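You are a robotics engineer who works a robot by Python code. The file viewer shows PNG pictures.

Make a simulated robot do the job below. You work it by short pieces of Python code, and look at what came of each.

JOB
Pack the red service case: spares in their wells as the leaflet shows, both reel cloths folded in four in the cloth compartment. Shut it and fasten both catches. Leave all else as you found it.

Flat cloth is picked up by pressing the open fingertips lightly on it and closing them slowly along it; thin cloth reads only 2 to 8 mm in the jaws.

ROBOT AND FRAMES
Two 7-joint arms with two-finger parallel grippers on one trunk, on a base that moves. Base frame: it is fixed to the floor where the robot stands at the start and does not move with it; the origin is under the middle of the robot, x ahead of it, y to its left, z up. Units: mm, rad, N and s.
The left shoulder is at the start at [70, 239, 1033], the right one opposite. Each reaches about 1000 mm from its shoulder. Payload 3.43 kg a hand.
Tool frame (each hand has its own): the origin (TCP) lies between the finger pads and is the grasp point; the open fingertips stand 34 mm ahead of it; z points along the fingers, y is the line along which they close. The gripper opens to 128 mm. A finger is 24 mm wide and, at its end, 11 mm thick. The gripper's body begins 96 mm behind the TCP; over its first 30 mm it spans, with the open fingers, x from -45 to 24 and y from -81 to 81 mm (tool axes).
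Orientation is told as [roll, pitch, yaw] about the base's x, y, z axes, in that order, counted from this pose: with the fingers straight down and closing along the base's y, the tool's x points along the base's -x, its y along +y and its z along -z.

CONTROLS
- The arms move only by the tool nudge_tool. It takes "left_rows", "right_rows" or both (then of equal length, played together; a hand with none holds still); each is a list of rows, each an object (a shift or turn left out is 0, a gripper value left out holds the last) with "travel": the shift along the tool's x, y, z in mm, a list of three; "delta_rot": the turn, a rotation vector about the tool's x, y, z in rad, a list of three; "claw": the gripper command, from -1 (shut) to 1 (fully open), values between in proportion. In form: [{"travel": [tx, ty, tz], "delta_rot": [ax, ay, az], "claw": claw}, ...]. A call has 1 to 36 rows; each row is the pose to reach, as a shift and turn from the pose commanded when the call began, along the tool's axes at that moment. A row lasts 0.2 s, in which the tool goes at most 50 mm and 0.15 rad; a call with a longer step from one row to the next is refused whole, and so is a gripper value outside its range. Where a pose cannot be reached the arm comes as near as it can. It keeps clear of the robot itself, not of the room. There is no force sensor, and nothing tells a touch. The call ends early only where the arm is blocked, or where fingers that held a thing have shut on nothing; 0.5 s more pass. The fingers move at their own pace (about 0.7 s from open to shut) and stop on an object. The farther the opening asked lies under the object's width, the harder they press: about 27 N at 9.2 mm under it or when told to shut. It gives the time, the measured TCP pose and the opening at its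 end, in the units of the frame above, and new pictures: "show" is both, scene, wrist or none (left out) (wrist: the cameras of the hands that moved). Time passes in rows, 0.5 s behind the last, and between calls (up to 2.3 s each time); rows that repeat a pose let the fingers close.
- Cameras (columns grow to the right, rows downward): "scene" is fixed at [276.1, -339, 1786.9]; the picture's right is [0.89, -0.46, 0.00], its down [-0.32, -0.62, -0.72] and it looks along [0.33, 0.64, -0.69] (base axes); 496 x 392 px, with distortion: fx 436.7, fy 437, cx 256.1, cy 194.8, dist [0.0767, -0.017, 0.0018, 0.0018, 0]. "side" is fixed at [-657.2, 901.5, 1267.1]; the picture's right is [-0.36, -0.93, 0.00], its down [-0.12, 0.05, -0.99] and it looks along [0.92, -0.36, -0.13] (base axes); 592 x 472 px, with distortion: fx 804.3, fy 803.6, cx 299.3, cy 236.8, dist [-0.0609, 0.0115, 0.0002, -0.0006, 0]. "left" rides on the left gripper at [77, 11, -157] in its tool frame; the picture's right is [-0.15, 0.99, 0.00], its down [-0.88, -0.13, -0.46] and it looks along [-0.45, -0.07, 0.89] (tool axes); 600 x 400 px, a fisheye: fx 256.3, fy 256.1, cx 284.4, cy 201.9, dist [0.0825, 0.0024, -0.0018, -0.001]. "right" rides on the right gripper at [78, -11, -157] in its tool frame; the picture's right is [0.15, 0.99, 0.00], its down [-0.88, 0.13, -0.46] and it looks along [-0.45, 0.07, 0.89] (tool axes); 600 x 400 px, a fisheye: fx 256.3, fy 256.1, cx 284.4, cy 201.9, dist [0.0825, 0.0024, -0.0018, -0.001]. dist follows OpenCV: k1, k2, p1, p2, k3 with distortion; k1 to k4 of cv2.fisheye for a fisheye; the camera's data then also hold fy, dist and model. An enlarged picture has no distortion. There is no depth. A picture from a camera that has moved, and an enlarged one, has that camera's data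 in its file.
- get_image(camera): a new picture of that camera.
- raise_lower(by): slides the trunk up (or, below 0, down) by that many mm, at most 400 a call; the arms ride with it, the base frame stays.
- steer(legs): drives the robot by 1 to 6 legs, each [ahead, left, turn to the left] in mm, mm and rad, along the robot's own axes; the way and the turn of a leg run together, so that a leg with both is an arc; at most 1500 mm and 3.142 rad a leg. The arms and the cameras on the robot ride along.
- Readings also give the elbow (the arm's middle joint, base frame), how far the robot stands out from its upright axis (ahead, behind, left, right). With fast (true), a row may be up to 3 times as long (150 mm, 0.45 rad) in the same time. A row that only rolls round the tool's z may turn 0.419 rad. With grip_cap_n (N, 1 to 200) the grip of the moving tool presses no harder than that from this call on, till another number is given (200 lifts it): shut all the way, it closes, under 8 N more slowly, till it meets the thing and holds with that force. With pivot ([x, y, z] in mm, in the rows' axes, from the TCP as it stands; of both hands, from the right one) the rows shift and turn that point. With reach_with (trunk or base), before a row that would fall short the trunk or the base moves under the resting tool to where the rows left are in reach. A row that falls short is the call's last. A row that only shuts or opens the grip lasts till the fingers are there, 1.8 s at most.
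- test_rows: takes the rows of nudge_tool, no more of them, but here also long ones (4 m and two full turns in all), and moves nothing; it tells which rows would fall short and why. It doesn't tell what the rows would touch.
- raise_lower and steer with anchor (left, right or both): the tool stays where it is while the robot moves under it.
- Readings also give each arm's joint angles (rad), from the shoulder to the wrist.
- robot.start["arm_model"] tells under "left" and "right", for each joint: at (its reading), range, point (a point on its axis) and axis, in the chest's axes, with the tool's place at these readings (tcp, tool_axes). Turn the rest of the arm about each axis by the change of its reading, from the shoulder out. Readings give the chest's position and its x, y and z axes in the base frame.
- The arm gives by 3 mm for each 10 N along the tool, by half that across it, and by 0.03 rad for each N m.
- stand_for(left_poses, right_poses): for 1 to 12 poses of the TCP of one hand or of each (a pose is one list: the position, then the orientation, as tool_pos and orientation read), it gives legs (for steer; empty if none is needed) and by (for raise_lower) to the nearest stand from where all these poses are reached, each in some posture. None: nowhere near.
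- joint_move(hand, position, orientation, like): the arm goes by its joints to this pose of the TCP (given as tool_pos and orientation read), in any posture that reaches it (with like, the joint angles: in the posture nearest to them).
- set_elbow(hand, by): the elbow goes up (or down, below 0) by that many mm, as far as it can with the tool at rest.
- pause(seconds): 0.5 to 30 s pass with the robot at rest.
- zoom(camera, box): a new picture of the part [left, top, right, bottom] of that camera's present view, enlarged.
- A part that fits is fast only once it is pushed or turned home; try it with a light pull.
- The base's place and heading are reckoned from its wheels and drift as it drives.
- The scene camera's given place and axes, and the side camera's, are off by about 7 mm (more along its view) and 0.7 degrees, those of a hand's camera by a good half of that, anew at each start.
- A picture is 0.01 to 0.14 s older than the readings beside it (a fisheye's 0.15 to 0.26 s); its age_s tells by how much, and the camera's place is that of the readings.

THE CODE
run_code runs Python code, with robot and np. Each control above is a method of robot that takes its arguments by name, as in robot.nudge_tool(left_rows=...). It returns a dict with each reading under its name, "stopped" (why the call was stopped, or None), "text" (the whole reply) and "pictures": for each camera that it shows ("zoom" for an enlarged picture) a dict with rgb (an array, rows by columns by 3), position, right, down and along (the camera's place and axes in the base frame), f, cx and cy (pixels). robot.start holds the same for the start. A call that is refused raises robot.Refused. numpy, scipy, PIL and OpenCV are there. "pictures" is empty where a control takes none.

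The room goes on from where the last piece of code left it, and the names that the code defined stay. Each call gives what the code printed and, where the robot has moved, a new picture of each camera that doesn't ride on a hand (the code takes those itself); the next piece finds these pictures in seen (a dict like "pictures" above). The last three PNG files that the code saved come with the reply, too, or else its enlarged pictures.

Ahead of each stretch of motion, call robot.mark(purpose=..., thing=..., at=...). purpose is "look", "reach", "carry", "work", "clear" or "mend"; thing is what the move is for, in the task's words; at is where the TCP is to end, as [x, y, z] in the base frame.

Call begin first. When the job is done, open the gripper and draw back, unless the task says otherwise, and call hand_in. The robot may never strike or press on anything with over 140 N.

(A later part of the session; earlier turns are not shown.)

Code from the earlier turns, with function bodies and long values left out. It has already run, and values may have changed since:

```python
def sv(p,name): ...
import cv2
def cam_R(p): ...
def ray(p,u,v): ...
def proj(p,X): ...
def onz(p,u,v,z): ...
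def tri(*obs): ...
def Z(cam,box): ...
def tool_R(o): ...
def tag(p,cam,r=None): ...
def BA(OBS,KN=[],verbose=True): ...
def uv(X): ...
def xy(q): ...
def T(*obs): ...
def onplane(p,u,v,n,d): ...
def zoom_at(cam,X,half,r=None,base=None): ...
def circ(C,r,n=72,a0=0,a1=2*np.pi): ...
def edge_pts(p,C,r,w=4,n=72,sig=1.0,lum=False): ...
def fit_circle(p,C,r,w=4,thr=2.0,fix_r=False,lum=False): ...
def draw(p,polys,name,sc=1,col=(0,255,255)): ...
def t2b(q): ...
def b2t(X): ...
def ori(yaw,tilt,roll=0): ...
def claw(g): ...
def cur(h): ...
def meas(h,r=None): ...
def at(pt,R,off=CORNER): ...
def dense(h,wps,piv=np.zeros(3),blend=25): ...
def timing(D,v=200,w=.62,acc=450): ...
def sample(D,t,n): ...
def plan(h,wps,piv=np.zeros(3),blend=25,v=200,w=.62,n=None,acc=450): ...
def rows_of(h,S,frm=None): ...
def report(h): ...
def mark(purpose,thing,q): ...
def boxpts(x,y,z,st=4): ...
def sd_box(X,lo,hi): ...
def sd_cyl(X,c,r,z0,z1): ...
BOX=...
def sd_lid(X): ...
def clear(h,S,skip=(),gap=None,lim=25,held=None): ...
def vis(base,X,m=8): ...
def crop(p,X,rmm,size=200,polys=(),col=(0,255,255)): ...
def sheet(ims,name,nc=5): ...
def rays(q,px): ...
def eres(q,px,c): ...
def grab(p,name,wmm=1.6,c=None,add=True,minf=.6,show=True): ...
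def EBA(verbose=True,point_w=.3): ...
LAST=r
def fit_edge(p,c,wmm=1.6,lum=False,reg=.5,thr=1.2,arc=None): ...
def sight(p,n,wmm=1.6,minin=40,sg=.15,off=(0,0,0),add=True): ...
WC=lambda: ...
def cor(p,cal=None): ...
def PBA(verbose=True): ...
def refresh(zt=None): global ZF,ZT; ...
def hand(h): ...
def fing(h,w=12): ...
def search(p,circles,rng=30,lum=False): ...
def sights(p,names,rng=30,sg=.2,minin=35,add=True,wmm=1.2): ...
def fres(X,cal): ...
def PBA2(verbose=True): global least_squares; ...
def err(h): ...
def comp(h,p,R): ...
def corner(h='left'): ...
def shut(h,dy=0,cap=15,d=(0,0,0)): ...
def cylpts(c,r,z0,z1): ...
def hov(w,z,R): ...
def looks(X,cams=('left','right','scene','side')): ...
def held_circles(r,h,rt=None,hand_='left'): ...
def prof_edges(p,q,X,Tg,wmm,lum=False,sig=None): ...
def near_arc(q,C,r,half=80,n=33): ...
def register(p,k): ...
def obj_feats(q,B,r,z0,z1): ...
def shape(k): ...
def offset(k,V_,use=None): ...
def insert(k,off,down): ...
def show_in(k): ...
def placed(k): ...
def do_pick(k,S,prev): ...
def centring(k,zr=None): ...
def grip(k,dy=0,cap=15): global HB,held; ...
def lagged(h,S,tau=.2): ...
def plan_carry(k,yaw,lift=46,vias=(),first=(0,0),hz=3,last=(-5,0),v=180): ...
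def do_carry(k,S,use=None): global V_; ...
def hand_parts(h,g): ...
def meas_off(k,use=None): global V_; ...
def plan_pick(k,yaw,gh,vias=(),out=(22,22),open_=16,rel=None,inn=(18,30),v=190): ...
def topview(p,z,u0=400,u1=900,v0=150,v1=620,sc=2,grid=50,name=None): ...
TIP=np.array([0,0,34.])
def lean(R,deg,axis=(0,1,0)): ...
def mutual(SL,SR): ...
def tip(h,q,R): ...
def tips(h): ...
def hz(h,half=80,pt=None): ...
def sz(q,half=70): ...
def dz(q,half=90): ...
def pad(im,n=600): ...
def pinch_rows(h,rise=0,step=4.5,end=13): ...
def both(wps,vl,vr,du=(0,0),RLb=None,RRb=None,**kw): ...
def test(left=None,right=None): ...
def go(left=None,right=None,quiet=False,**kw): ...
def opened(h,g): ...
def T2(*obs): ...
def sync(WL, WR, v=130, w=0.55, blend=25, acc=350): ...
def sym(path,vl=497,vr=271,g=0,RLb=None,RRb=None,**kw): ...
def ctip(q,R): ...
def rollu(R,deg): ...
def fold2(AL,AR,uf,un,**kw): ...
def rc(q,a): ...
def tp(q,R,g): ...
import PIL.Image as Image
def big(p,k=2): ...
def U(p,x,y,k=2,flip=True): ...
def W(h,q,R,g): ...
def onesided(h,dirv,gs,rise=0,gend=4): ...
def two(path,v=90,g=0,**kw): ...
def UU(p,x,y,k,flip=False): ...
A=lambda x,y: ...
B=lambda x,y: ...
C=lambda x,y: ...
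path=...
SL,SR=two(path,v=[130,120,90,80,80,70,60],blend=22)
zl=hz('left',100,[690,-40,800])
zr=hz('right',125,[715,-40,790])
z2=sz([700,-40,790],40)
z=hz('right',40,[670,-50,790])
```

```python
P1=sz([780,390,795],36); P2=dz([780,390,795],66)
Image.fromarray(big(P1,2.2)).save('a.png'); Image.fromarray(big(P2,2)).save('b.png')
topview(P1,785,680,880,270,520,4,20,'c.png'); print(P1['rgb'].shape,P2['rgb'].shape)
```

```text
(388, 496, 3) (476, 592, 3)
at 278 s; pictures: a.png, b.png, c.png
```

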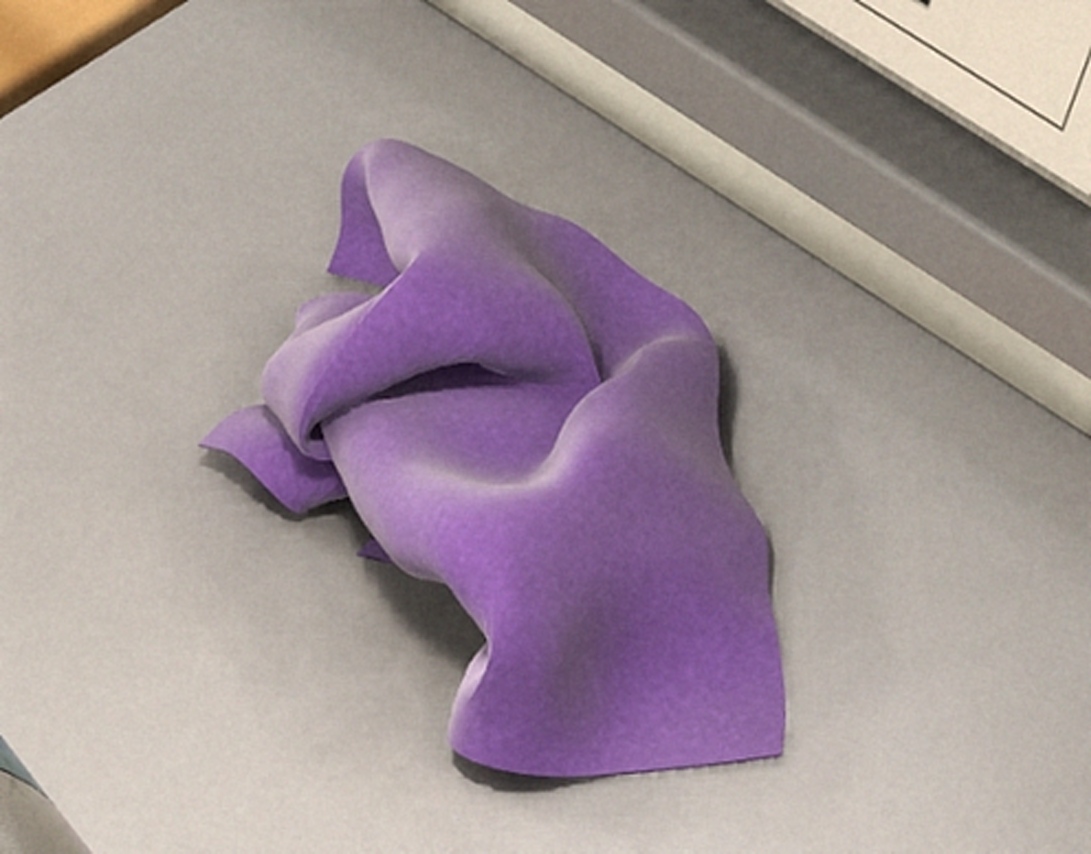

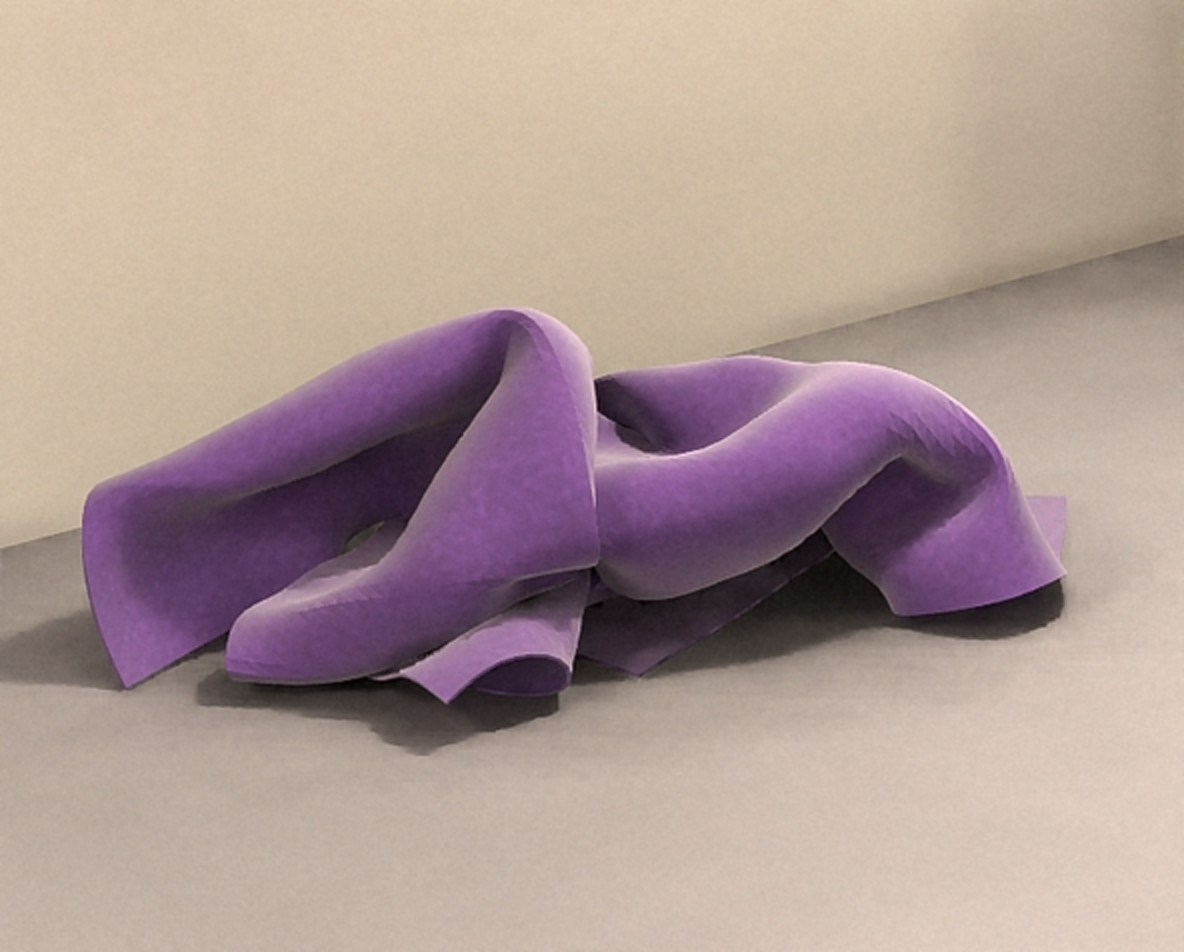

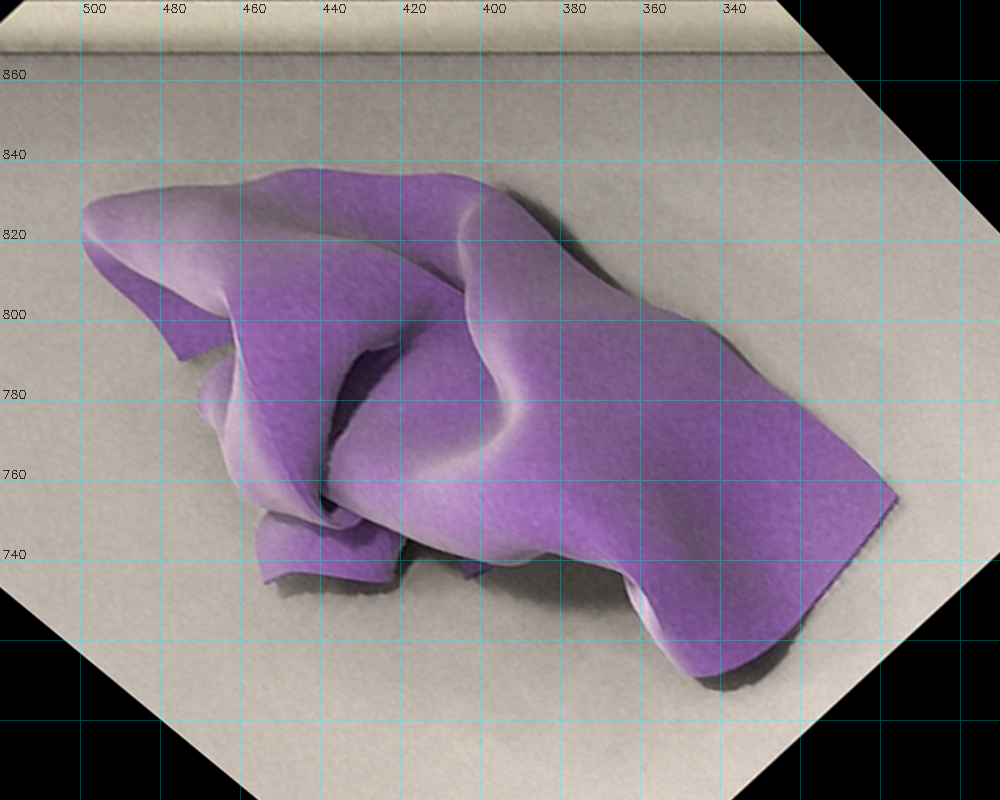

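```python
Q1=sz([800,470,792],14); Q2=dz([800,470,792],28)
Image.fromarray(big(Q1,2)).save('a.png'); Image.fromarray(big(Q2,1.7)).save('b.png')
A=lambda x,y:U(P1,x,y,2.2,False); B=lambda x,y:U(P2,x,y,2,False)
print('c4',T2(A(328,272),B(125,688))); print('c1',T2(A(782,755),B(1066,497))); print('c3',T2(A(198,445),B(445,703))); print('c2',T2(A(358,553),B(638,678)))
for x,y in [(125,688),(175,660),(225,632),(345,548),(410,530)]: print('edgeA side',np.round(b2t(onz(cor(P2),*B(x,y)[1:],779)),0))
for x,y in [(328,272),(355,279),(382,287)]: print('edgeA scene',np.round(b2t(onz(cor(P1),*A(x,y)[1:],779)),0))
for x,y in [(782,755),(700,765),(620,775),(540,775),(785,715),(778,650),(768,560),(720,440),(715,350)]: print('c1 edges',np.round(b2t(onz(cor(P1),*A(x,y)[1:],779)),0))
am=robot.start['arm_model']; print({h:[j['range'] for j in am[h]['joints']] if 'joints' in am[h] else am[h] for h in am if h in('left','right')})
```

```text
c4 (array([793.6, 479.8, 779.3]), [0.2, 0.2])
c1 (array([759.3, 299.2, 779.8]), [0.2, 0.2])
c3 (array([732.6, 451.8, 787.7]), [0.1, 0.1])
c2 (array([739. , 408.6, 779. ]), [0.1, 0.1])
edgeA side [795. 479. 779.]
edgeA side [800. 466. 779.]
edgeA side [806. 453. 779.]
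edgeA side [828. 415. 779.]
edgeA side [828. 401. 779.]
edgeA scene [794. 480. 779.]
edgeA scene [796. 474. 779.]
edgeA scene [799. 467. 779.]
c1 edges [760. 300. 779.]
c1 edges [746. 310. 779.]
c1 edges [733. 320. 779.]
c1 edges [722. 332. 779.]
c1 edges [768. 307. 779.]
c1 edges [780. 322. 779.]
c1 edges [797. 343. 779.]
c1 edges [816. 377. 779.]
c1 edges [835. 398. 779.]
{'left': {'at': [2.29301, 1.26676, -1.98601, 2.09178, 1.88426, -1.70868, 0.80285], 'range': [[-1.15192, 2.96706], [-0.40143, 2.56563], [-2.56563, 2.56563], [0.03491, 2.51327], [-2.86234, 2.86234], [-2.00713, 2.00713], [-3.00197, 3.00197]], 'point': [[65.9, 161.7, 0.9], [65.9, 237.8, 1.0], [94.7, 360.4, 26.7], [191.8, 637.5, 95.9], [287.2, 583.2, 121.2], [444.4, 420.1, 153.5], [444.8, 420.2, 98.5]], 'axis': [[0.0, -1.0, -0.0016], [-0.664, -0.0012, 0.7477], [-0.2239, -0.9538, -0.2003], [0.3197, 0.1223, -0.9396], [-0.6871, 0.7127, -0.141], [-0.7192, -0.6948, -0.0069], [-0.0075, -0.0022, 1.0]], 'slides': [False, False, False, False, False, False, False], 'tcp': [446.2, 420.6, -82.5], 'tool_axes': [[-1.0, -0.0001, -0.0075], [-0.0001, 1.0, 0.0022], [0.0075, 0.0022, -1.0]]}, 'right': {'at': [1.87431, 0.21834, -1.64375, 1.08158, 1.83469, -1.70135, 0.86952], 'range': [[-1.15192, 2.96706], [-0.40143, 2.56563], [-2.56563, 2.56563], [0.03491, 2.51327], [-2.86234, 2.86234], [-2.00713, 2.00713], [-3.00197, 3.00197]], 'point': [[65.9, -164.9, 0.4], [65.9, -241.1, 0.2], [185.5, -269.0, 38.2], [471.9, -302.3, 126.6], [564.0, -241.9, 149.9], [710.1, -68.5, 181.1], [710.5, -68.3, 126.1]], 'axis': [[0.0, -1.0, -0.0016], [0.3027, 0.0015, -0.9531], [0.9305, -0.217, 0.2952], [-0.2869, 0.0696, 0.9554], [0.6384, 0.7575, 0.1365], [0.7643, -0.6448, 0.0035], [0.0068, 0.0026, -1.0]], 'slides': [False, False, False, False, False,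 False, False], 'tcp': [711.7, -67.9, -54.9], 'tool_axes': [[-1.0, -0.0006, -0.0068], [-0.0006, 1.0, 0.0026], [0.0068, 0.0026, -1.0]]}}
at 278 s; pictures: a.png, b.png
```

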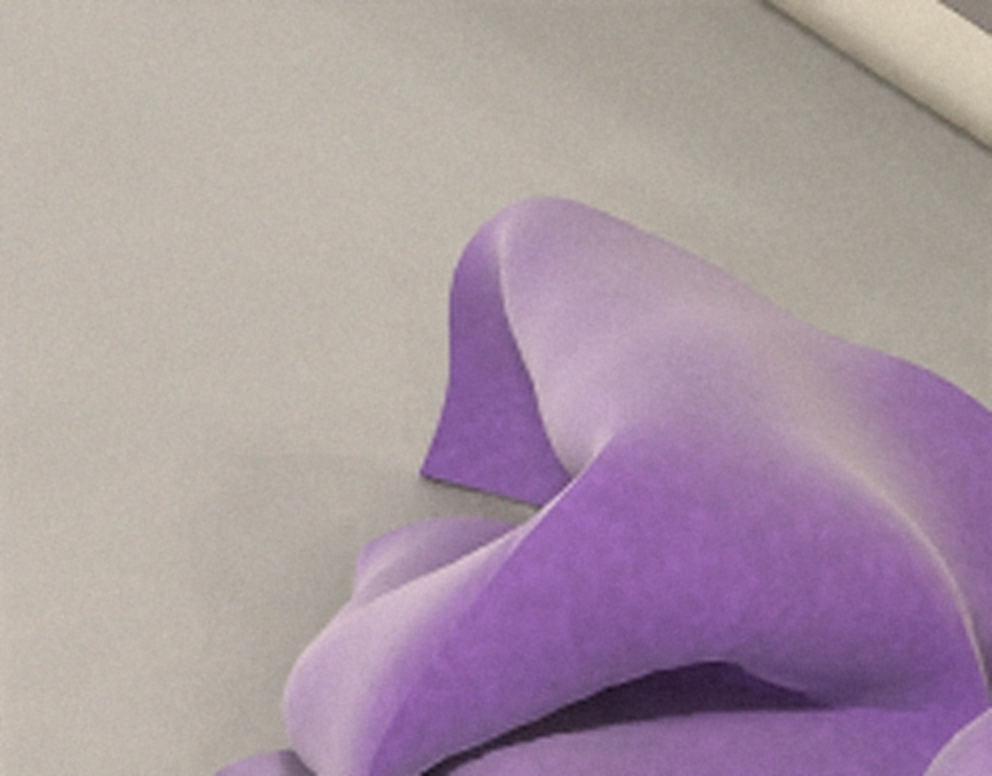

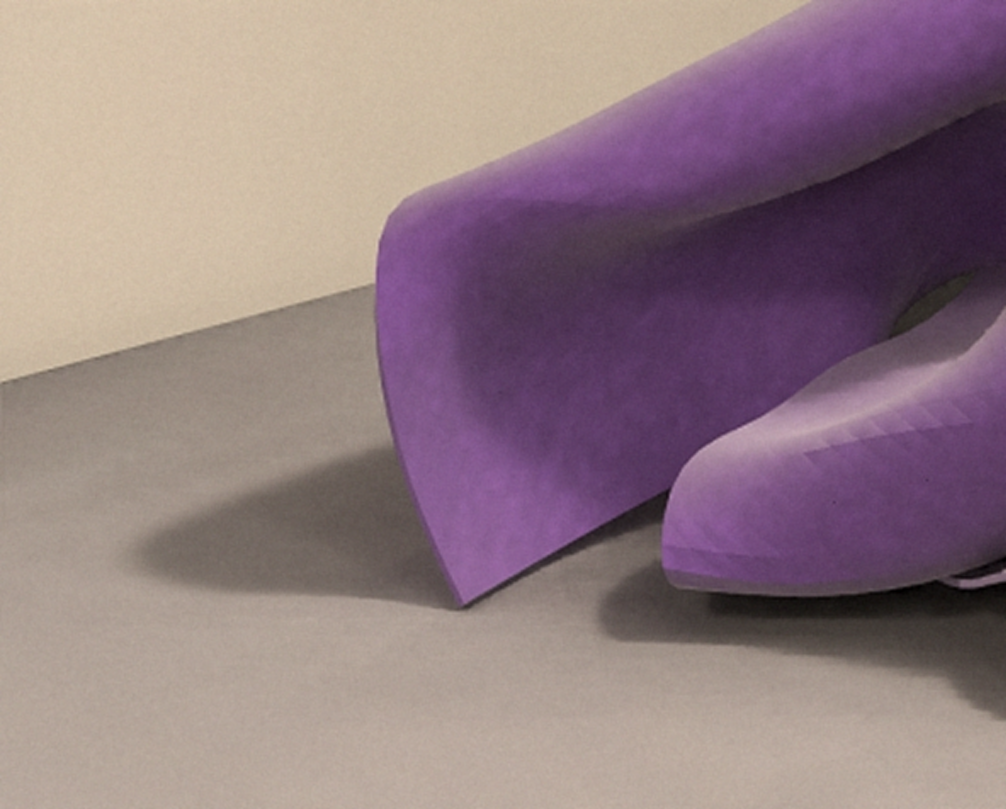

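```python
def curve3(pa,A_,pb,B_):
    # for each point of curve A find the best point on polyline B
    Bd=np.vstack([np.linspace(B_[i],B_[i+1],25) for i in range(len(B_)-1)]); out=[]
    for a in A_:
        c=[T2(pa(*a),pb(*b)) for b in Bd]; k=int(np.argmin([max(x[1]) for x in c])); out.append((np.round(c[k][0],1).tolist(),c[k][1][0],Bd[k].round().tolist()))
    return out
a=lambda x,y:U(Q1,x,y,2,False); b=lambda x,y:U(Q2,x,y,1.7,False)
for o in curve3(a,[(421,472),(437,425),(449,380),(450,330),(453,280),(470,243),(497,225)],b,np.array([(460,608),(425,535),(395,450),(377,340),(378,260),(392,212),(410,198)],float)): print(o)
for o in curve3(a,[(503,260),(510,310),(530,370),(545,425),(570,470)],b,np.array([(410,198),(480,200),(560,210),(660,222),(760,203),(860,170),(1000,103)],float)): print('hood',o)
print(robot.start['arm_model'].keys()); print([k for k in LAST.keys()] if isinstance(LAST,dict) else type(LAST))
```

```text
([793.7, 480.2, 779.3], 0.0, [459.0, 605.0])
([797.1, 480.8, 783.5], 0.0, [432.0, 550.0])
([799.8, 481.3, 787.9], 0.0, [411.0, 496.0])
([801.4, 482.1, 793.6], 0.0, [392.0, 432.0])
([802.8, 482.3, 799.6], 0.1, [381.0, 363.0])
([804.9, 481.3, 804.2], 0.0, [377.0, 303.0])
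([807.6, 479.8, 805.9], 0.1, [378.0, 273.0])
hood ([800.3, 469.8, 811.9], 0.0, [517.0, 205.0])
hood ([796.3, 464.4, 810.8], 0.0, [593.0, 214.0])
hood ([792.1, 456.7, 809.9], 0.0, [693.0, 216.0])
hood ([785.7, 446.8, 812.5], 0.0, [827.0, 181.0])
hood ([779.7, 435.5, 817.4], 0.0, [971.0, 117.0])
dict_keys(['left', 'right'])
['stopped', 'text', 'time_s', 'left_tool_pos', 'left_orientation', 'left_finger_gap', 'left_joint angles', 'left_elbow', 'right_tool_pos', 'right_orientation', 'right_finger_gap', 'right_joint angles', 'right_elbow', "left joints allow a turn about the tool's z of", "right joints allow a turn about the tool's z of", 'trunk travel left (down, up)', 'robot x, y, heading', 'stands out', 'chest position', 'chest axes', 'pictures']
at 278 s; pictures: none, as the robot has not moved
```

```python
BOX['bench']=(np.array([-200,592,700.]),np.array([880,1500,751.])); BOX['purple']=((712,330,777.6),(850,465,826))
c4=np.array([793.7,480.1,779.3]); Aa=np.array([np.cos(np.radians(-65)),np.sin(np.radians(-65)),0]); Ff=np.array([Aa[1],-Aa[0],0])
RG4=ori(-65,75,-180); q4=c4+21*Aa-5*Ff; q4[2]=790.5
c1=np.array([759.3,299.2,779.8]); A1=np.array([.65,.76,0]); B1=np.array([-.78,.62,0])
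RG1=ori(49.5,40); k1=c1+14*A1+19*B1; k1[2]=779.6; q1=ctip(k1,RG1)
print(Ff,q4,q1)
pL,RLc,_=cur('left'); pR,RRc,_=cur('right')
rel_L=[(pL+[0,0,2],RLc,18.)]; rel_R=[(pR+[0,0,2],RRc,18.)]
WL=[W('left',[676,17,850],RLc,18),W('left',[620,140,905],ori(-12,50,-35),18),W('left',[620,330,905],ori(-30,58,-85),20),W('left',[690,490,875],ori(-52,68,-140),20),W('left',q4-70*RG4[:,2]+[0,0,8],ori(-64,74,-176),20),W('left',q4-42*RG4[:,2],RG4,20)]
WR=[W('right',[754,13,850],RRc,18),W('right',[700,15,880],ori(8,20),20),W('right',[665,90,885],ori(20,38),24),W('right',[680,200,875],ori(35,44),28),W('right',q1+[-10,-12,45],ori(48,42),28),W('right',q1+[0,0,20],RG1,28)]
SL=plan('left',WL,piv=TIP,v=220,w=.68,blend=[15,60,70,60,14]); print(len(SL))
SR=plan('right',WR,piv=TIP,v=220,blend=[15,30,50,50,12],n=len(SL))
clear('left',SL,lim=35); clear('right',SR,lim=35); mutual(SL,SR)
r=test(rel_L+SL,rel_R+SR)
```

```text
[-0.9 -0.4  0. ] [807.1 463.2 790.5] [759.1 328.  786.7]
24
24 rows; near: [(12.3, 'finger', 'table', 23), (16.6, 'finger', 'wD', 0), (17.5, 'body', 'table', 23), (23.4, 'finger', 'purple', 23), (24.3, 'finger', 'foam', 0), (24.8, 'finger', 'bearA', 0), (27.4, 'finger', 'wF', 0)]
24 rows; near: [(-16.9, 'finger', 'purple', 23), (3.4, 'wrist', 'shelf', 20), (4.1, 'body', 'shelf', 7), (20.4, 'finger', 'table', 23), (25.2, 'finger', 'wD', 1), (26.9, 'finger', 'foam', 0), (27.8, 'body', 'lid', 0), (27.9, 'finger', 'wB', 0), (31.3, 'finger', 'lid', 0), (32.3, 'body', 'leaflet', 7)]
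hands apart (36.7, 'body', 'cam', 1)
every row is in reach
at 278 s; pictures: scene, side
```

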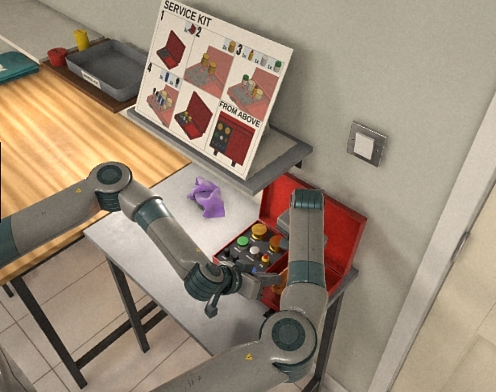

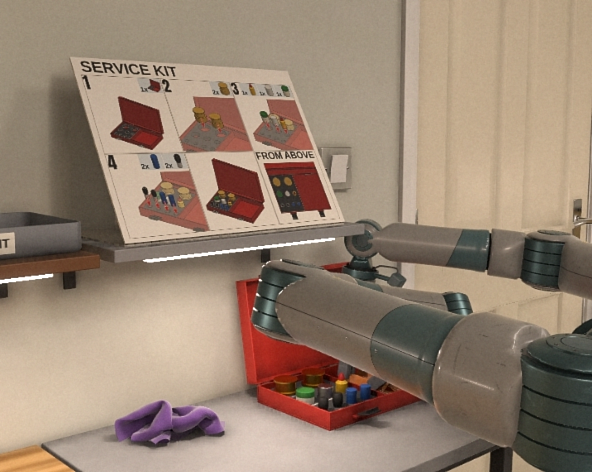

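```python
RG1=ori(48,44); q1=ctip(k1,RG1)
WR=[W('right',[752,11,846],RRc,18),W('right',[712,2,866],ori(4,26),20),W('right',[672,70,876],ori(14,44),24),W('right',[680,200,868],ori(32,50),28),W('right',q1+[-16,-18,40],ori(45,48),28),W('right',q1+[0,0,20],RG1,28)]
SL=plan('left',WL,piv=TIP,v=220,w=.68,blend=[15,60,70,60,14])
SR=plan('right',WR,piv=TIP,v=220,blend=[12,25,40,50,12],n=len(SL))
clear('right',SR,lim=35,skip=['purple']); mutual(SL,SR)
clear('right',[W('right',q1,RG1,28)],lim=45,skip=['purple']); clear('left',[W('left',q4,RG4,20)],lim=45,skip=['purple'])
r=test(rel_L+SL,rel_R+SR)
```

```text
24 rows; near: [(19.8, 'body', 'shelf', 6), (20.3, 'finger', 'table', 23), (25.6, 'finger', 'wD', 1), (26.4, 'wrist', 'shelf', 6), (27.0, 'finger', 'foam', 0), (28.1, 'body', 'lid', 0), (28.1, 'finger', 'wB', 0), (31.5, 'finger', 'lid', 0), (33.3, 'finger', 'green', 16)]
hands apart (36.4, 'body', 'cam', 1)
1 rows; near: [(0.3, 'finger', 'table', 0), (20.8, 'cam', 'knobB', 0), (29.0, 'cam', 'knobA', 0), (34.8, 'cam', 'wL', 0), (38.2, 'cam', 'wF', 0), (40.4, 'body', 'spoolB', 0), (41.6, 'body', 'lid', 0), (43.8, 'cam', 'green', 0), (44.5, 'cam', 'foam', 0)]
1 rows; near: [(1.4, 'finger', 'table', 0), (2.5, 'body', 'table', 0), (28.7, 'body', 'bench', 0), (40.4, 'body', 'wall', 0), (43.1, 'wrist', 'bench', 0)]
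every row is in reach
at 278 s; pictures: scene, side
```

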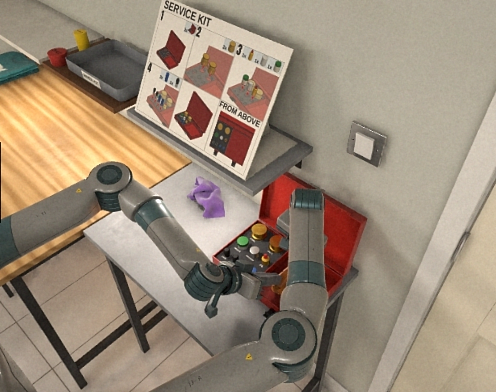

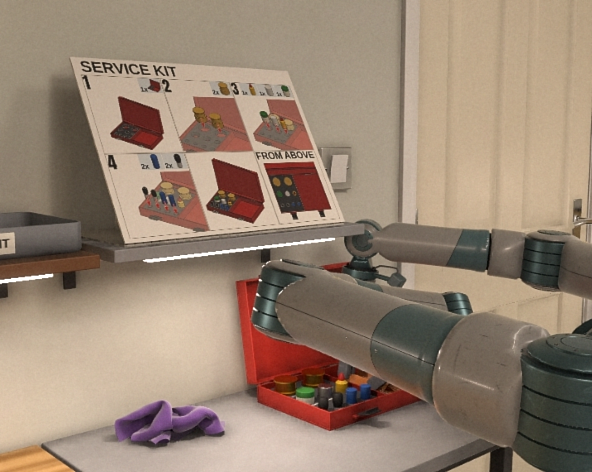

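```python
RG4=ori(-65,69,-180)
WL=WL[:3]+[W('left',[690,490,875],ori(-52,65,-140),20),W('left',q4-72*RG4[:,2]+[0,0,6],ori(-64,69,-176),20),W('left',q4-42*RG4[:,2],RG4,20)]
SL=plan('left',WL,piv=TIP,v=220,w=.68,blend=[15,60,70,60,14]); SR=plan('right',WR,piv=TIP,v=220,blend=[12,25,40,50,12],n=len(SL))
clear('left',SL+[W('left',q4,RG4,20)],lim=30,skip=['purple']); mutual(SL,SR); test(rel_L+SL,rel_R+SR)
mark('clear','orange reel cloth',meas('right')[0]+[0,0,2])
go(rel_L,rel_R,quiet=True)
mark('reach','purple reel cloth',SR[-1][0])
r=go(SL,SR)
```

```text
25 rows; near: [(1.8, 'finger', 'table', 24), (16.6, 'finger', 'wD', 0), (16.9, 'body', 'table', 24), (24.2, 'finger', 'foam', 0), (24.8, 'finger', 'bearA', 0), (27.3, 'finger', 'wF', 0)]
hands apart (36.7, 'body', 'cam', 1)
every row is in reach
left tcp [777.9 527.9 817.3] err [-0.6  0.4  0.6] rot err mrad [ 0.7 -0.9 -3. ] gap 18.4 elbow [343.  727.7 926. ] q [1.196, 0.833, -1.15, 0.97, 2.456, -1.066, 1.74]
right tcp [743.2 309.9 831.4] err [-0.5  0.3  1.6] rot err mrad [3.  0.2 0.6] gap 26.6 elbow [ 469.4 -111.4 1025. ] q [1.569, 0.222, -1.632, 1.403, 1.25, -0.792, 0.482]
at 285 s; pictures: scene, side
```

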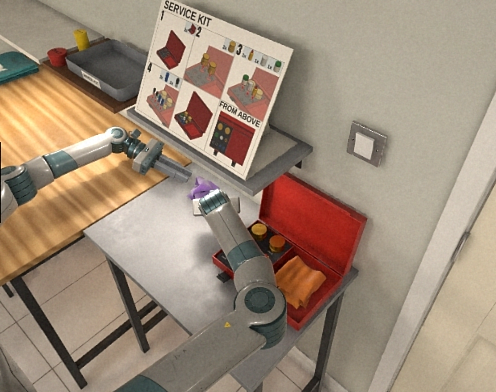

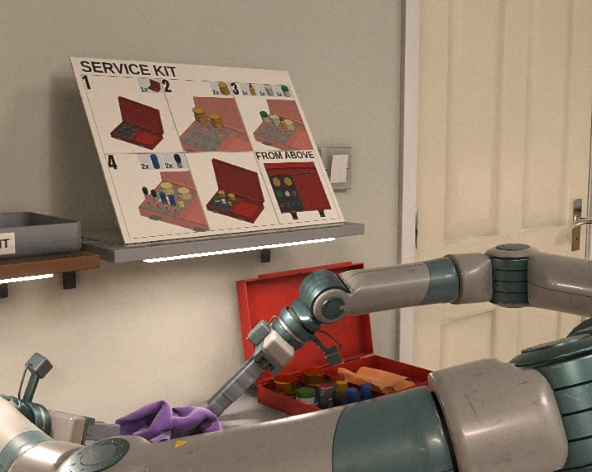

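```python
zl=hz('left',60,c4+[8,-8,12]); zr=hz('right',60,k1)
def dots(p,pts,k=1.2,flip=True):
    im=big(p,k).copy(); A=proj(cor(p),np.array([t2b(q) for q in pts]))
    for x,y in A: cv2.circle(im,(int((x+.5)*k),int((y+.5)*k)),4,(0,255,0),1)
    return im[::-1,::-1] if flip else im
fl=[q4+RG4@[sx*11,sy*10,0] for sx in(1,-1) for sy in(1,-1)]+[c4]
fr=[k1+RG1@[0,s,0] for s in(14,-14,25,-25)]+[c1]
sheet([dots(zl,fl),dots(zr,fr)],'a.png',2)
z2=sz([710,-30,790],40); Image.fromarray(big(z2,1.8)).save('b.png')
```

```text
at 285 s; pictures: a.png, b.png
```

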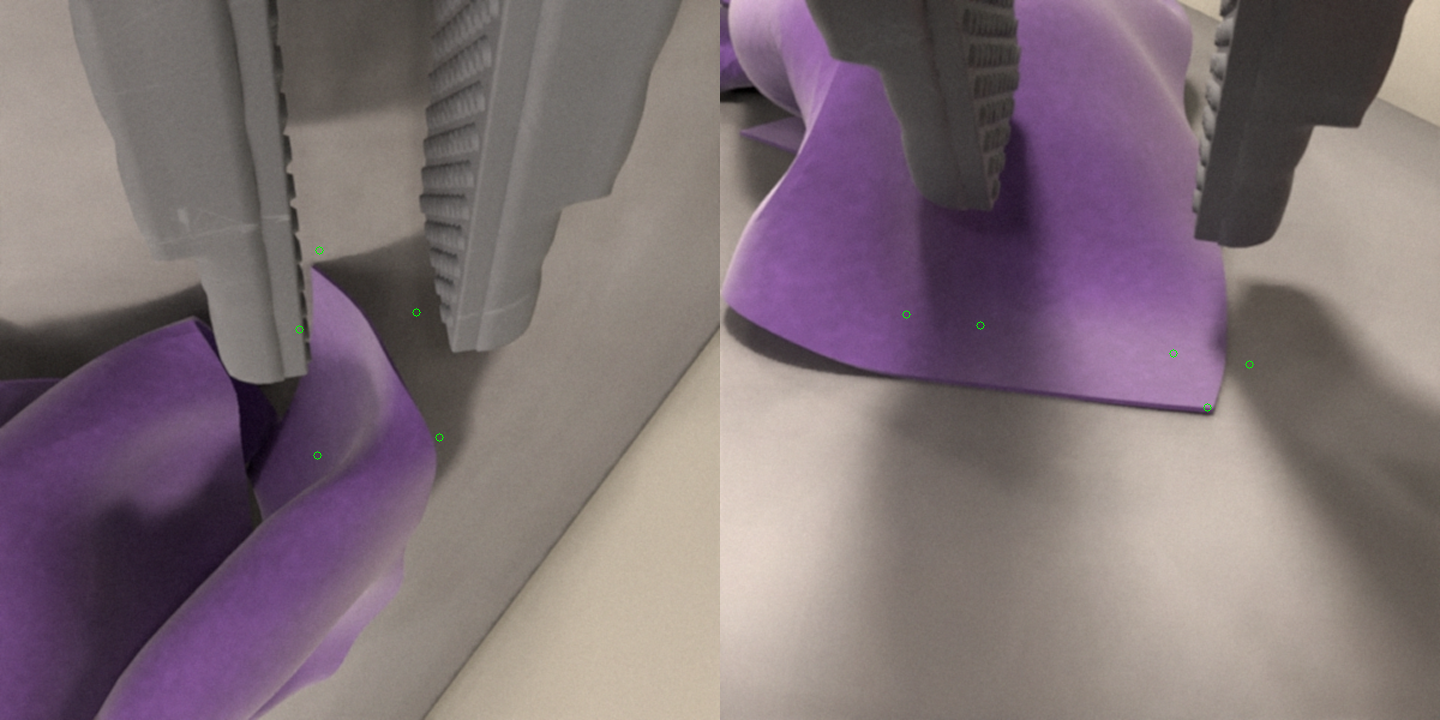

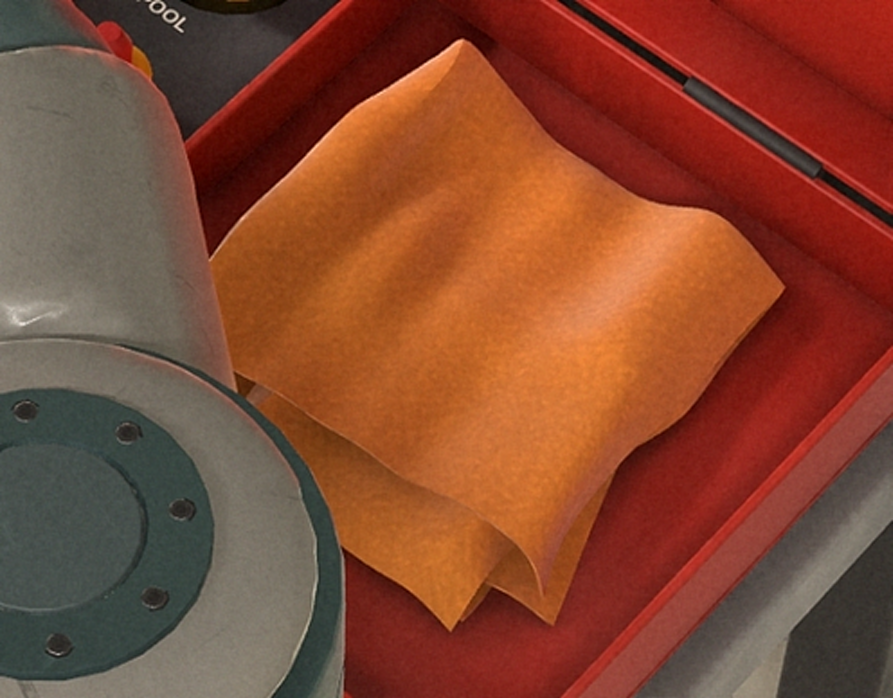

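```python
q4b=q4+2*Aa+0.5*Ff
SL=plan('left',[W('left',q4b,RG4,20)],piv=TIP,v=70,acc=200); n=len(SL)
SR=plan('right',[W('right',q1,RG1,28)],piv=TIP,v=70,acc=200,n=n)
mark('reach','purple reel cloth',SR[-1][0])
r=go(SL,SR); print(tips('left'),corner('right'))
```

```text
left tcp [794.1 491.1 803.7] err [-1.4  1.1  2. ] rot err mrad [ 0.7 -0.9 -3. ] gap 18.4 elbow [360.8 704.6 916. ] q [1.187, 0.763, -1.148, 0.946, 2.428, -1.023, 1.747]
right tcp [743.2 309.6 814. ] err [-0.5  0.1  4.2] rot err mrad [ 4.7 -2.3  0.9] gap 26.6 elbow [ 469.4 -111.4 1013. ] q [1.541, 0.222, -1.639, 1.4, 1.218, -0.773, 0.489]
(array([807.5, 462.3, 791.5]), array([808.9, 461.2, 789.5])) [753.8 321.5 782. ]
at 287 s; pictures: scene, side
```

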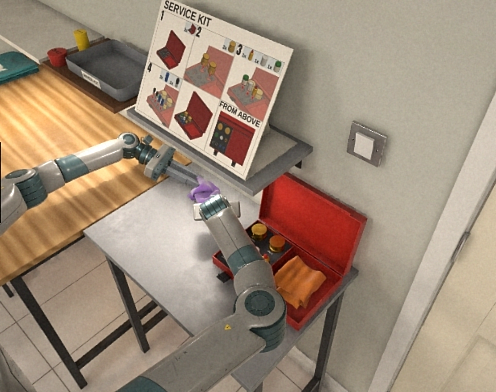

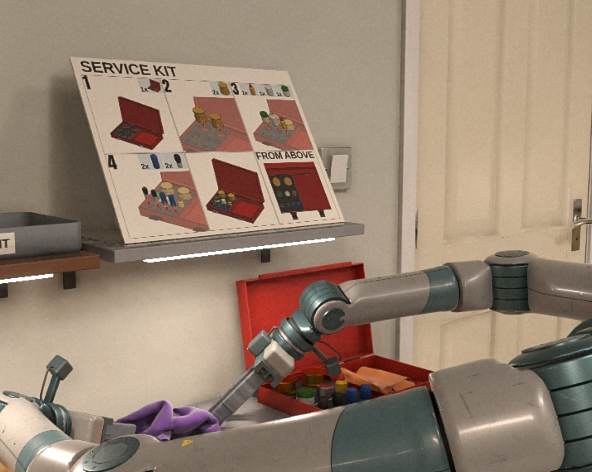

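```python
zl=hz('left',60); zr=hz('right',60)
sheet([big(zl,1.2)[::-1,::-1],big(zr,1.2)[::-1,::-1]],'a.png',2)
z2=sz([795,470,790],16); Image.fromarray(big(z2,1.6)).save('b.png')
```

```text
at 287 s; pictures: a.png, b.png
```

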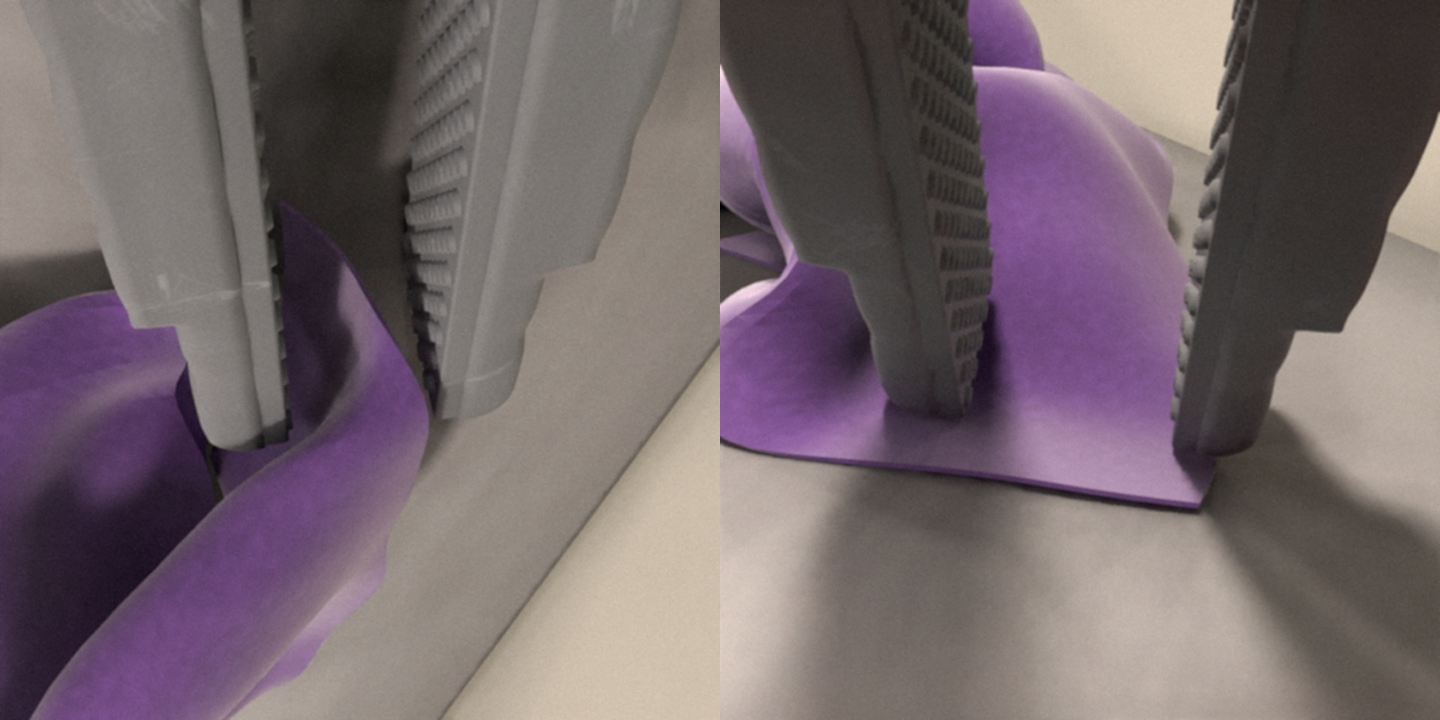

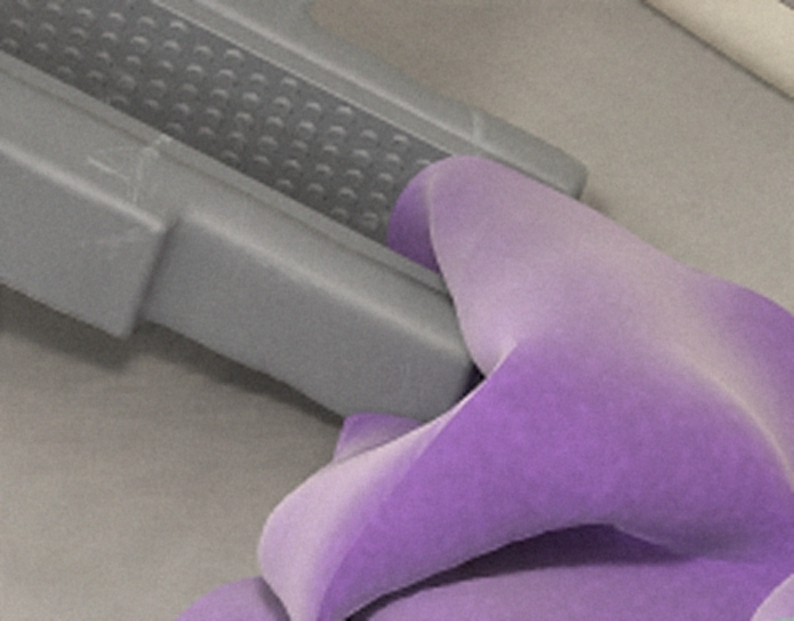

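```python
SR=pinch_rows('right',0,5); p,R,g=cur('left'); SL=[(p+[0,0,1.5],R,14.)]*(len(SR)-1)+[(p+[0,0,1.5],R,0.)]
r=go(SL,SR)
```

```text
left tcp [795.  489.9 803.8] err [-0.5 -0.1  0.6] rot err mrad [-2.   0.2 -2.6] gap 1.8 elbow [361.7 704.2 916. ] q [1.187, 0.759, -1.147, 0.942, 2.428, -1.025, 1.749]
right tcp [743.5 309.6 814. ] err [-0.2  0.1  4.2] rot err mrad [ 4.7 -2.3  0.9] gap 2.2 elbow [ 469.4 -111.4 1013. ] q [1.541, 0.222, -1.637, 1.398, 1.22, -0.773, 0.485]
at 289 s; pictures: scene, side
```

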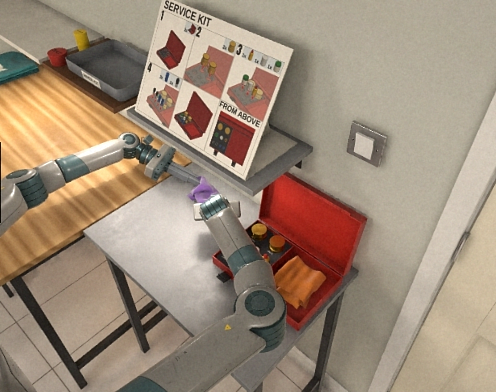

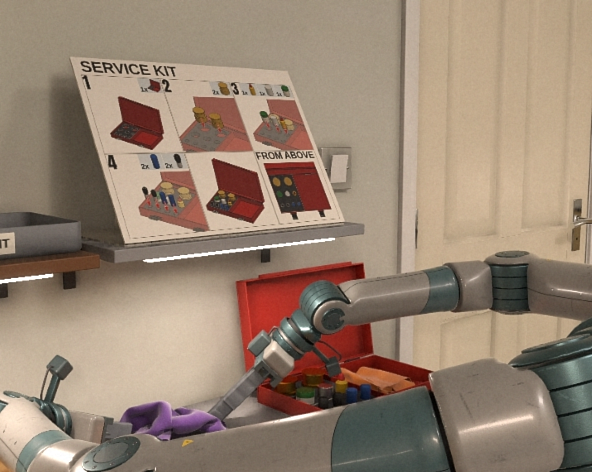

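```python
zl=hz('left',60); zr=hz('right',60)
sheet([big(zl,1.2)[::-1,::-1],big(zr,1.2)[::-1,::-1]],'a.png',2)
WL=[([795,470,815],ori(-67,69,-175),0),([740,485,865],ori(-74,68,-140),0),([650,492,920],ori(-82,62,-90),0),([550,492,985],ori(-88,56,-40),0),([470,490,1040],ori(-90,52,0),0)]
WR=[([750,318,808],ori(48,47),0),([700,305,850],ori(50,54),0),([625,296,908],ori(62,52),0),([540,292,973],ori(80,46),0),([470,290,1028],ori(90,44),0)]
SL,SR=sync(WL,WR,v=150,w=.66,blend=30); test(SL,SR)
```

```text
span [146, 156, 164, 170, 173, 178, 182, 186, 188, 190, 191, 193, 195, 196, 198, 198, 198, 199, 199, 199, 200, 200, 200, 200, 200, 200, 200, 200]
28 rows; near: [(-19.4, 'body', 'shelf2', 14), (-18.4, 'wrist', 'shelf2', 15), (-9.9, 'finger', 'purple', 0), (9.6, 'body', 'shelf', 15)]
28 rows; near: [(-8.0, 'finger', 'purple', 0), (14.7, 'body', 'shelf', 15), (23.6, 'cam', 'knobB', 0)]
hands apart (128.7, 'finger', 'finger', 0)
left hand would fall short: row 26, 27, 28 (row 26: joint 7 at its end (1 is at the shoulder); short by 7.0 mm and 2.583 rad; another posture of the arm reaches the last pose; with reach_with the robot looks for a place from which the rows are in reach)
Traceback (most recent call last):
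  File "code186", line 5, in <module>
    SL,SR=sync(WL,WR,v=150,w=.66,blend=30); test(SL,SR)
                                            ~~~~^^^^^^^
  File "code83", line 9, in test
    if 'every row is in reach' not in r['text']: raise RuntimeError('out of reach, not moving')
                                                 ^^^^^^^^^^^^^^^^^^^^^^^^^^^^^^^^^^^^^^^^^^^^^^
RuntimeError: out of reach, not moving
at 289 s; pictures: scene, side, a.png
```

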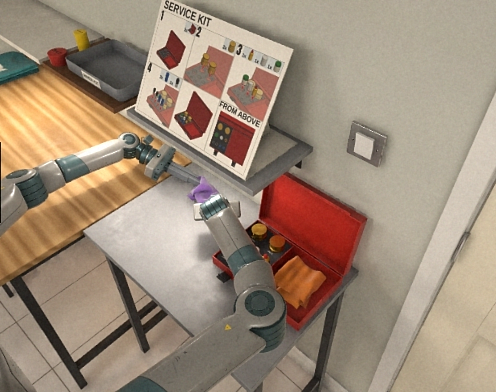

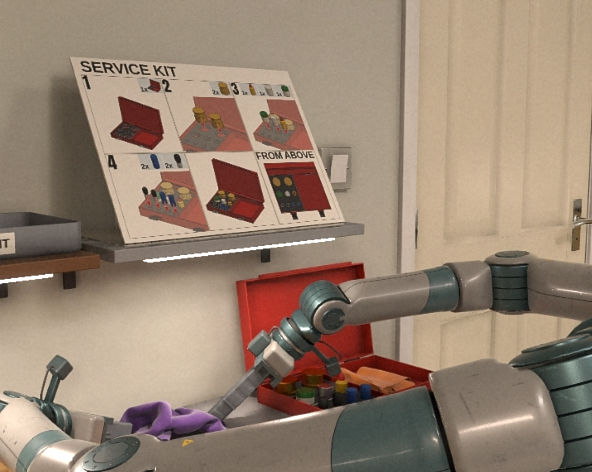

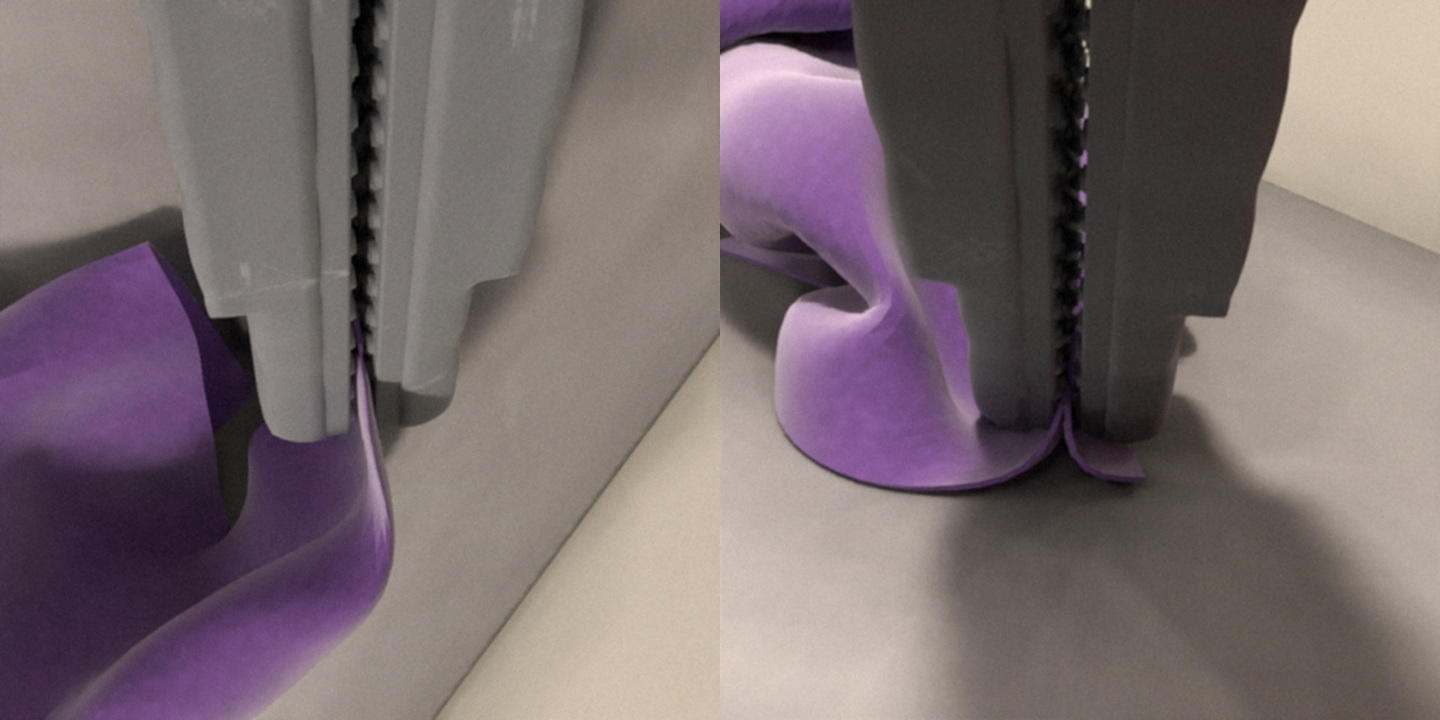

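```python
WR=[([750,318,808],ori(48,47),0),([700,305,850],ori(50,55),0),([620,296,905],ori(58,54),0),([530,292,968],ori(78,47),0),([450,290,1028],ori(90,44),0)]
for yw,tl in [(-90,55),(-80,55),(-90,45),(-90,65)]:
    WL=[([795,470,815],ori(-66,71,-175),0),([740,485,862],ori(-66,78,-140),0),([645,492,915],ori(-70,80,-90),0),([540,492,980],ori(-76,70,-42),0),([450,490,1040],ori(yw,tl,0),0)]
    SL,SR=sync(WL,WR,v=150,w=.66,blend=30)
    try: r=test(SL,SR); print('OK',yw,tl)
    except Exception as e: pass
print(r.keys()); print(LAST["left joints allow a turn about the tool's z of"])
```

```text
span [146, 156, 165, 170, 174, 180, 184, 187, 189, 191, 192, 194, 196, 197, 198, 198, 199, 199, 199, 200, 200, 200, 200, 200, 200, 200, 200, 200]
28 rows; near: [(-9.8, 'finger', 'purple', 0)]
28 rows; near: [(-7.9, 'finger', 'purple', 0), (23.7, 'cam', 'knobB', 0)]
hands apart (128.9, 'finger', 'finger', 0)
left hand would fall short: row 26, 27, 28 (row 26: joint 7 at its end (1 is at the shoulder); short by 7.0 mm and 2.583 rad; another posture of the arm reaches the last pose; with reach_with the robot looks for a place from which the rows are in reach)
span [146, 156, 164, 170, 174, 179, 183, 187, 189, 190, 192, 193, 195, 197, 198, 198, 199, 199, 199, 200, 200, 200, 200, 200, 200, 200, 200, 200]
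28 rows; near: [(-9.9, 'finger', 'purple', 0)]
28 rows; near: [(-8.1, 'finger', 'purple', 0), (23.5, 'cam', 'knobB', 0)]
hands apart (128.7, 'finger', 'finger', 0)
left hand would fall short: row 26, 27, 28 (row 26: joint 5, 7 at its end (1 is at the shoulder); short by 7.0 mm and 2.129 rad; another posture of the arm reaches the last pose; with reach_with the robot looks for a place from which the rows are in reach)
span [146, 156, 164, 170, 174, 179, 184, 187, 189, 190, 192, 194, 196, 197, 198, 198, 199, 199, 199, 200, 200, 200, 200, 200, 200, 200, 200, 200, 200]
29 rows; near: [(-9.8, 'finger', 'purple', 0)]
29 rows; near: [(-8.0, 'finger', 'purple', 0), (23.6, 'cam', 'knobB', 0)]
hands apart (128.8, 'finger', 'finger', 0)
left hand would fall short: row 26, 27, 28, 29 (row 26: joint 7 at its end (1 is at the shoulder); short by 7.0 mm and 2.67 rad; another posture of the arm reaches the last pose; with reach_with the robot looks for a place from which the rows are in reach)
span [146, 156, 164, 170, 174, 179, 184, 187, 189, 190, 192, 194, 196, 197, 198, 198, 199, 199, 199, 200, 200, 200, 200, 200, 200, 200, 200, 200]
28 rows; near: [(-9.8, 'finger', 'purple', 0)]
28 rows; near: [(-8.0, 'finger', 'purple', 0), (23.6, 'cam', 'knobB', 0)]
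hands apart (128.8, 'finger', 'finger', 0)
left hand would fall short: row 26, 27, 28 (row 26: joint 5, 7 at its end (1 is at the shoulder); short by 6.0 mm and 2.059 rad; another posture of the arm reaches the last pose; with reach_with the robot looks for a place from which the rows are in reach)
dict_keys(['stopped', 'text', 'time_s', 'left_tool_pos', 'left_orientation', 'left_finger_gap', 'left_joint angles', 'left_elbow', 'right_tool_pos', 'right_orientation', 'right_finger_gap', 'right_joint angles', 'right_elbow', "left joints allow a turn about the tool's z of", "right joints allow a turn about the tool's z of", 'trunk travel left (down, up)', 'robot x, y, heading', 'stands out', 'chest position', 'chest axes', 'pictures'])
[4.887, -1.396]
at 289 s; pictures: scene, side
```

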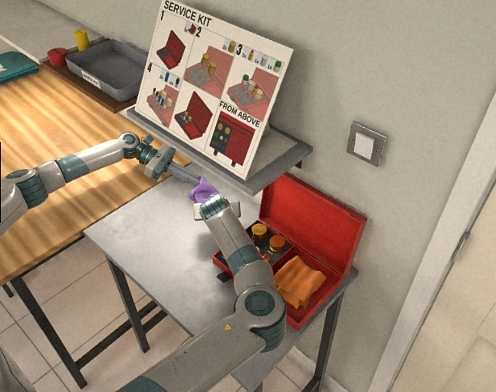

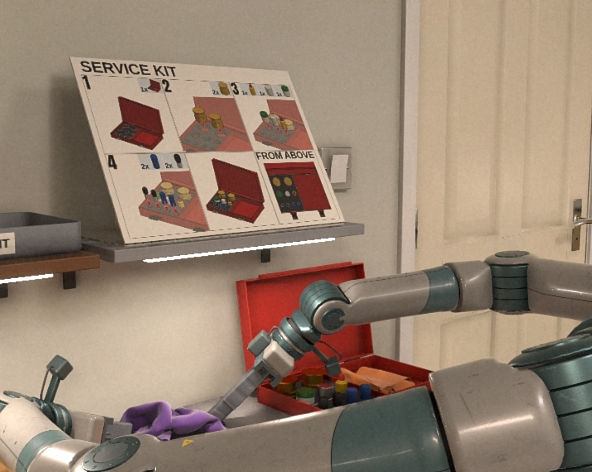

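```python
_rows_of=rows_of
def rows_of(h,S,*a,**k):
    rows=_rows_of(h,S,*a,**k); prev=np.zeros(3)
    for r in rows:
        w=np.array(r['delta_rot'],float); th=np.linalg.norm(w)
        if th>1:
            w2=w*(1-2*np.pi/th)
            if np.linalg.norm(w2-prev)<np.linalg.norm(w-prev): w=w2
        r['delta_rot']=[float(x) for x in w]; prev=w
    return rows
WL=[([795,470,815],ori(-66,71,-175),0),([740,485,862],ori(-66,76,-140),0),([645,492,915],ori(-72,76,-90),0),([540,492,980],ori(-80,66,-42),0),([450,490,1040],ori(-90,52,0),0)]
SL,SR=sync(WL,WR,v=150,w=.66,blend=30); r=test(SL,SR)
```

```text
span [146, 156, 165, 170, 174, 180, 184, 187, 189, 191, 192, 194, 196, 197, 198, 198, 199, 199, 199, 200, 200, 200, 200, 200, 200, 200, 200, 200]
28 rows; near: [(-9.8, 'finger', 'purple', 0), (25.6, 'body', 'shelf2', 13)]
28 rows; near: [(-8.0, 'finger', 'purple', 0), (23.7, 'cam', 'knobB', 0)]
hands apart (128.9, 'finger', 'finger', 0)
every row is in reach
at 289 s; pictures: scene, side
```

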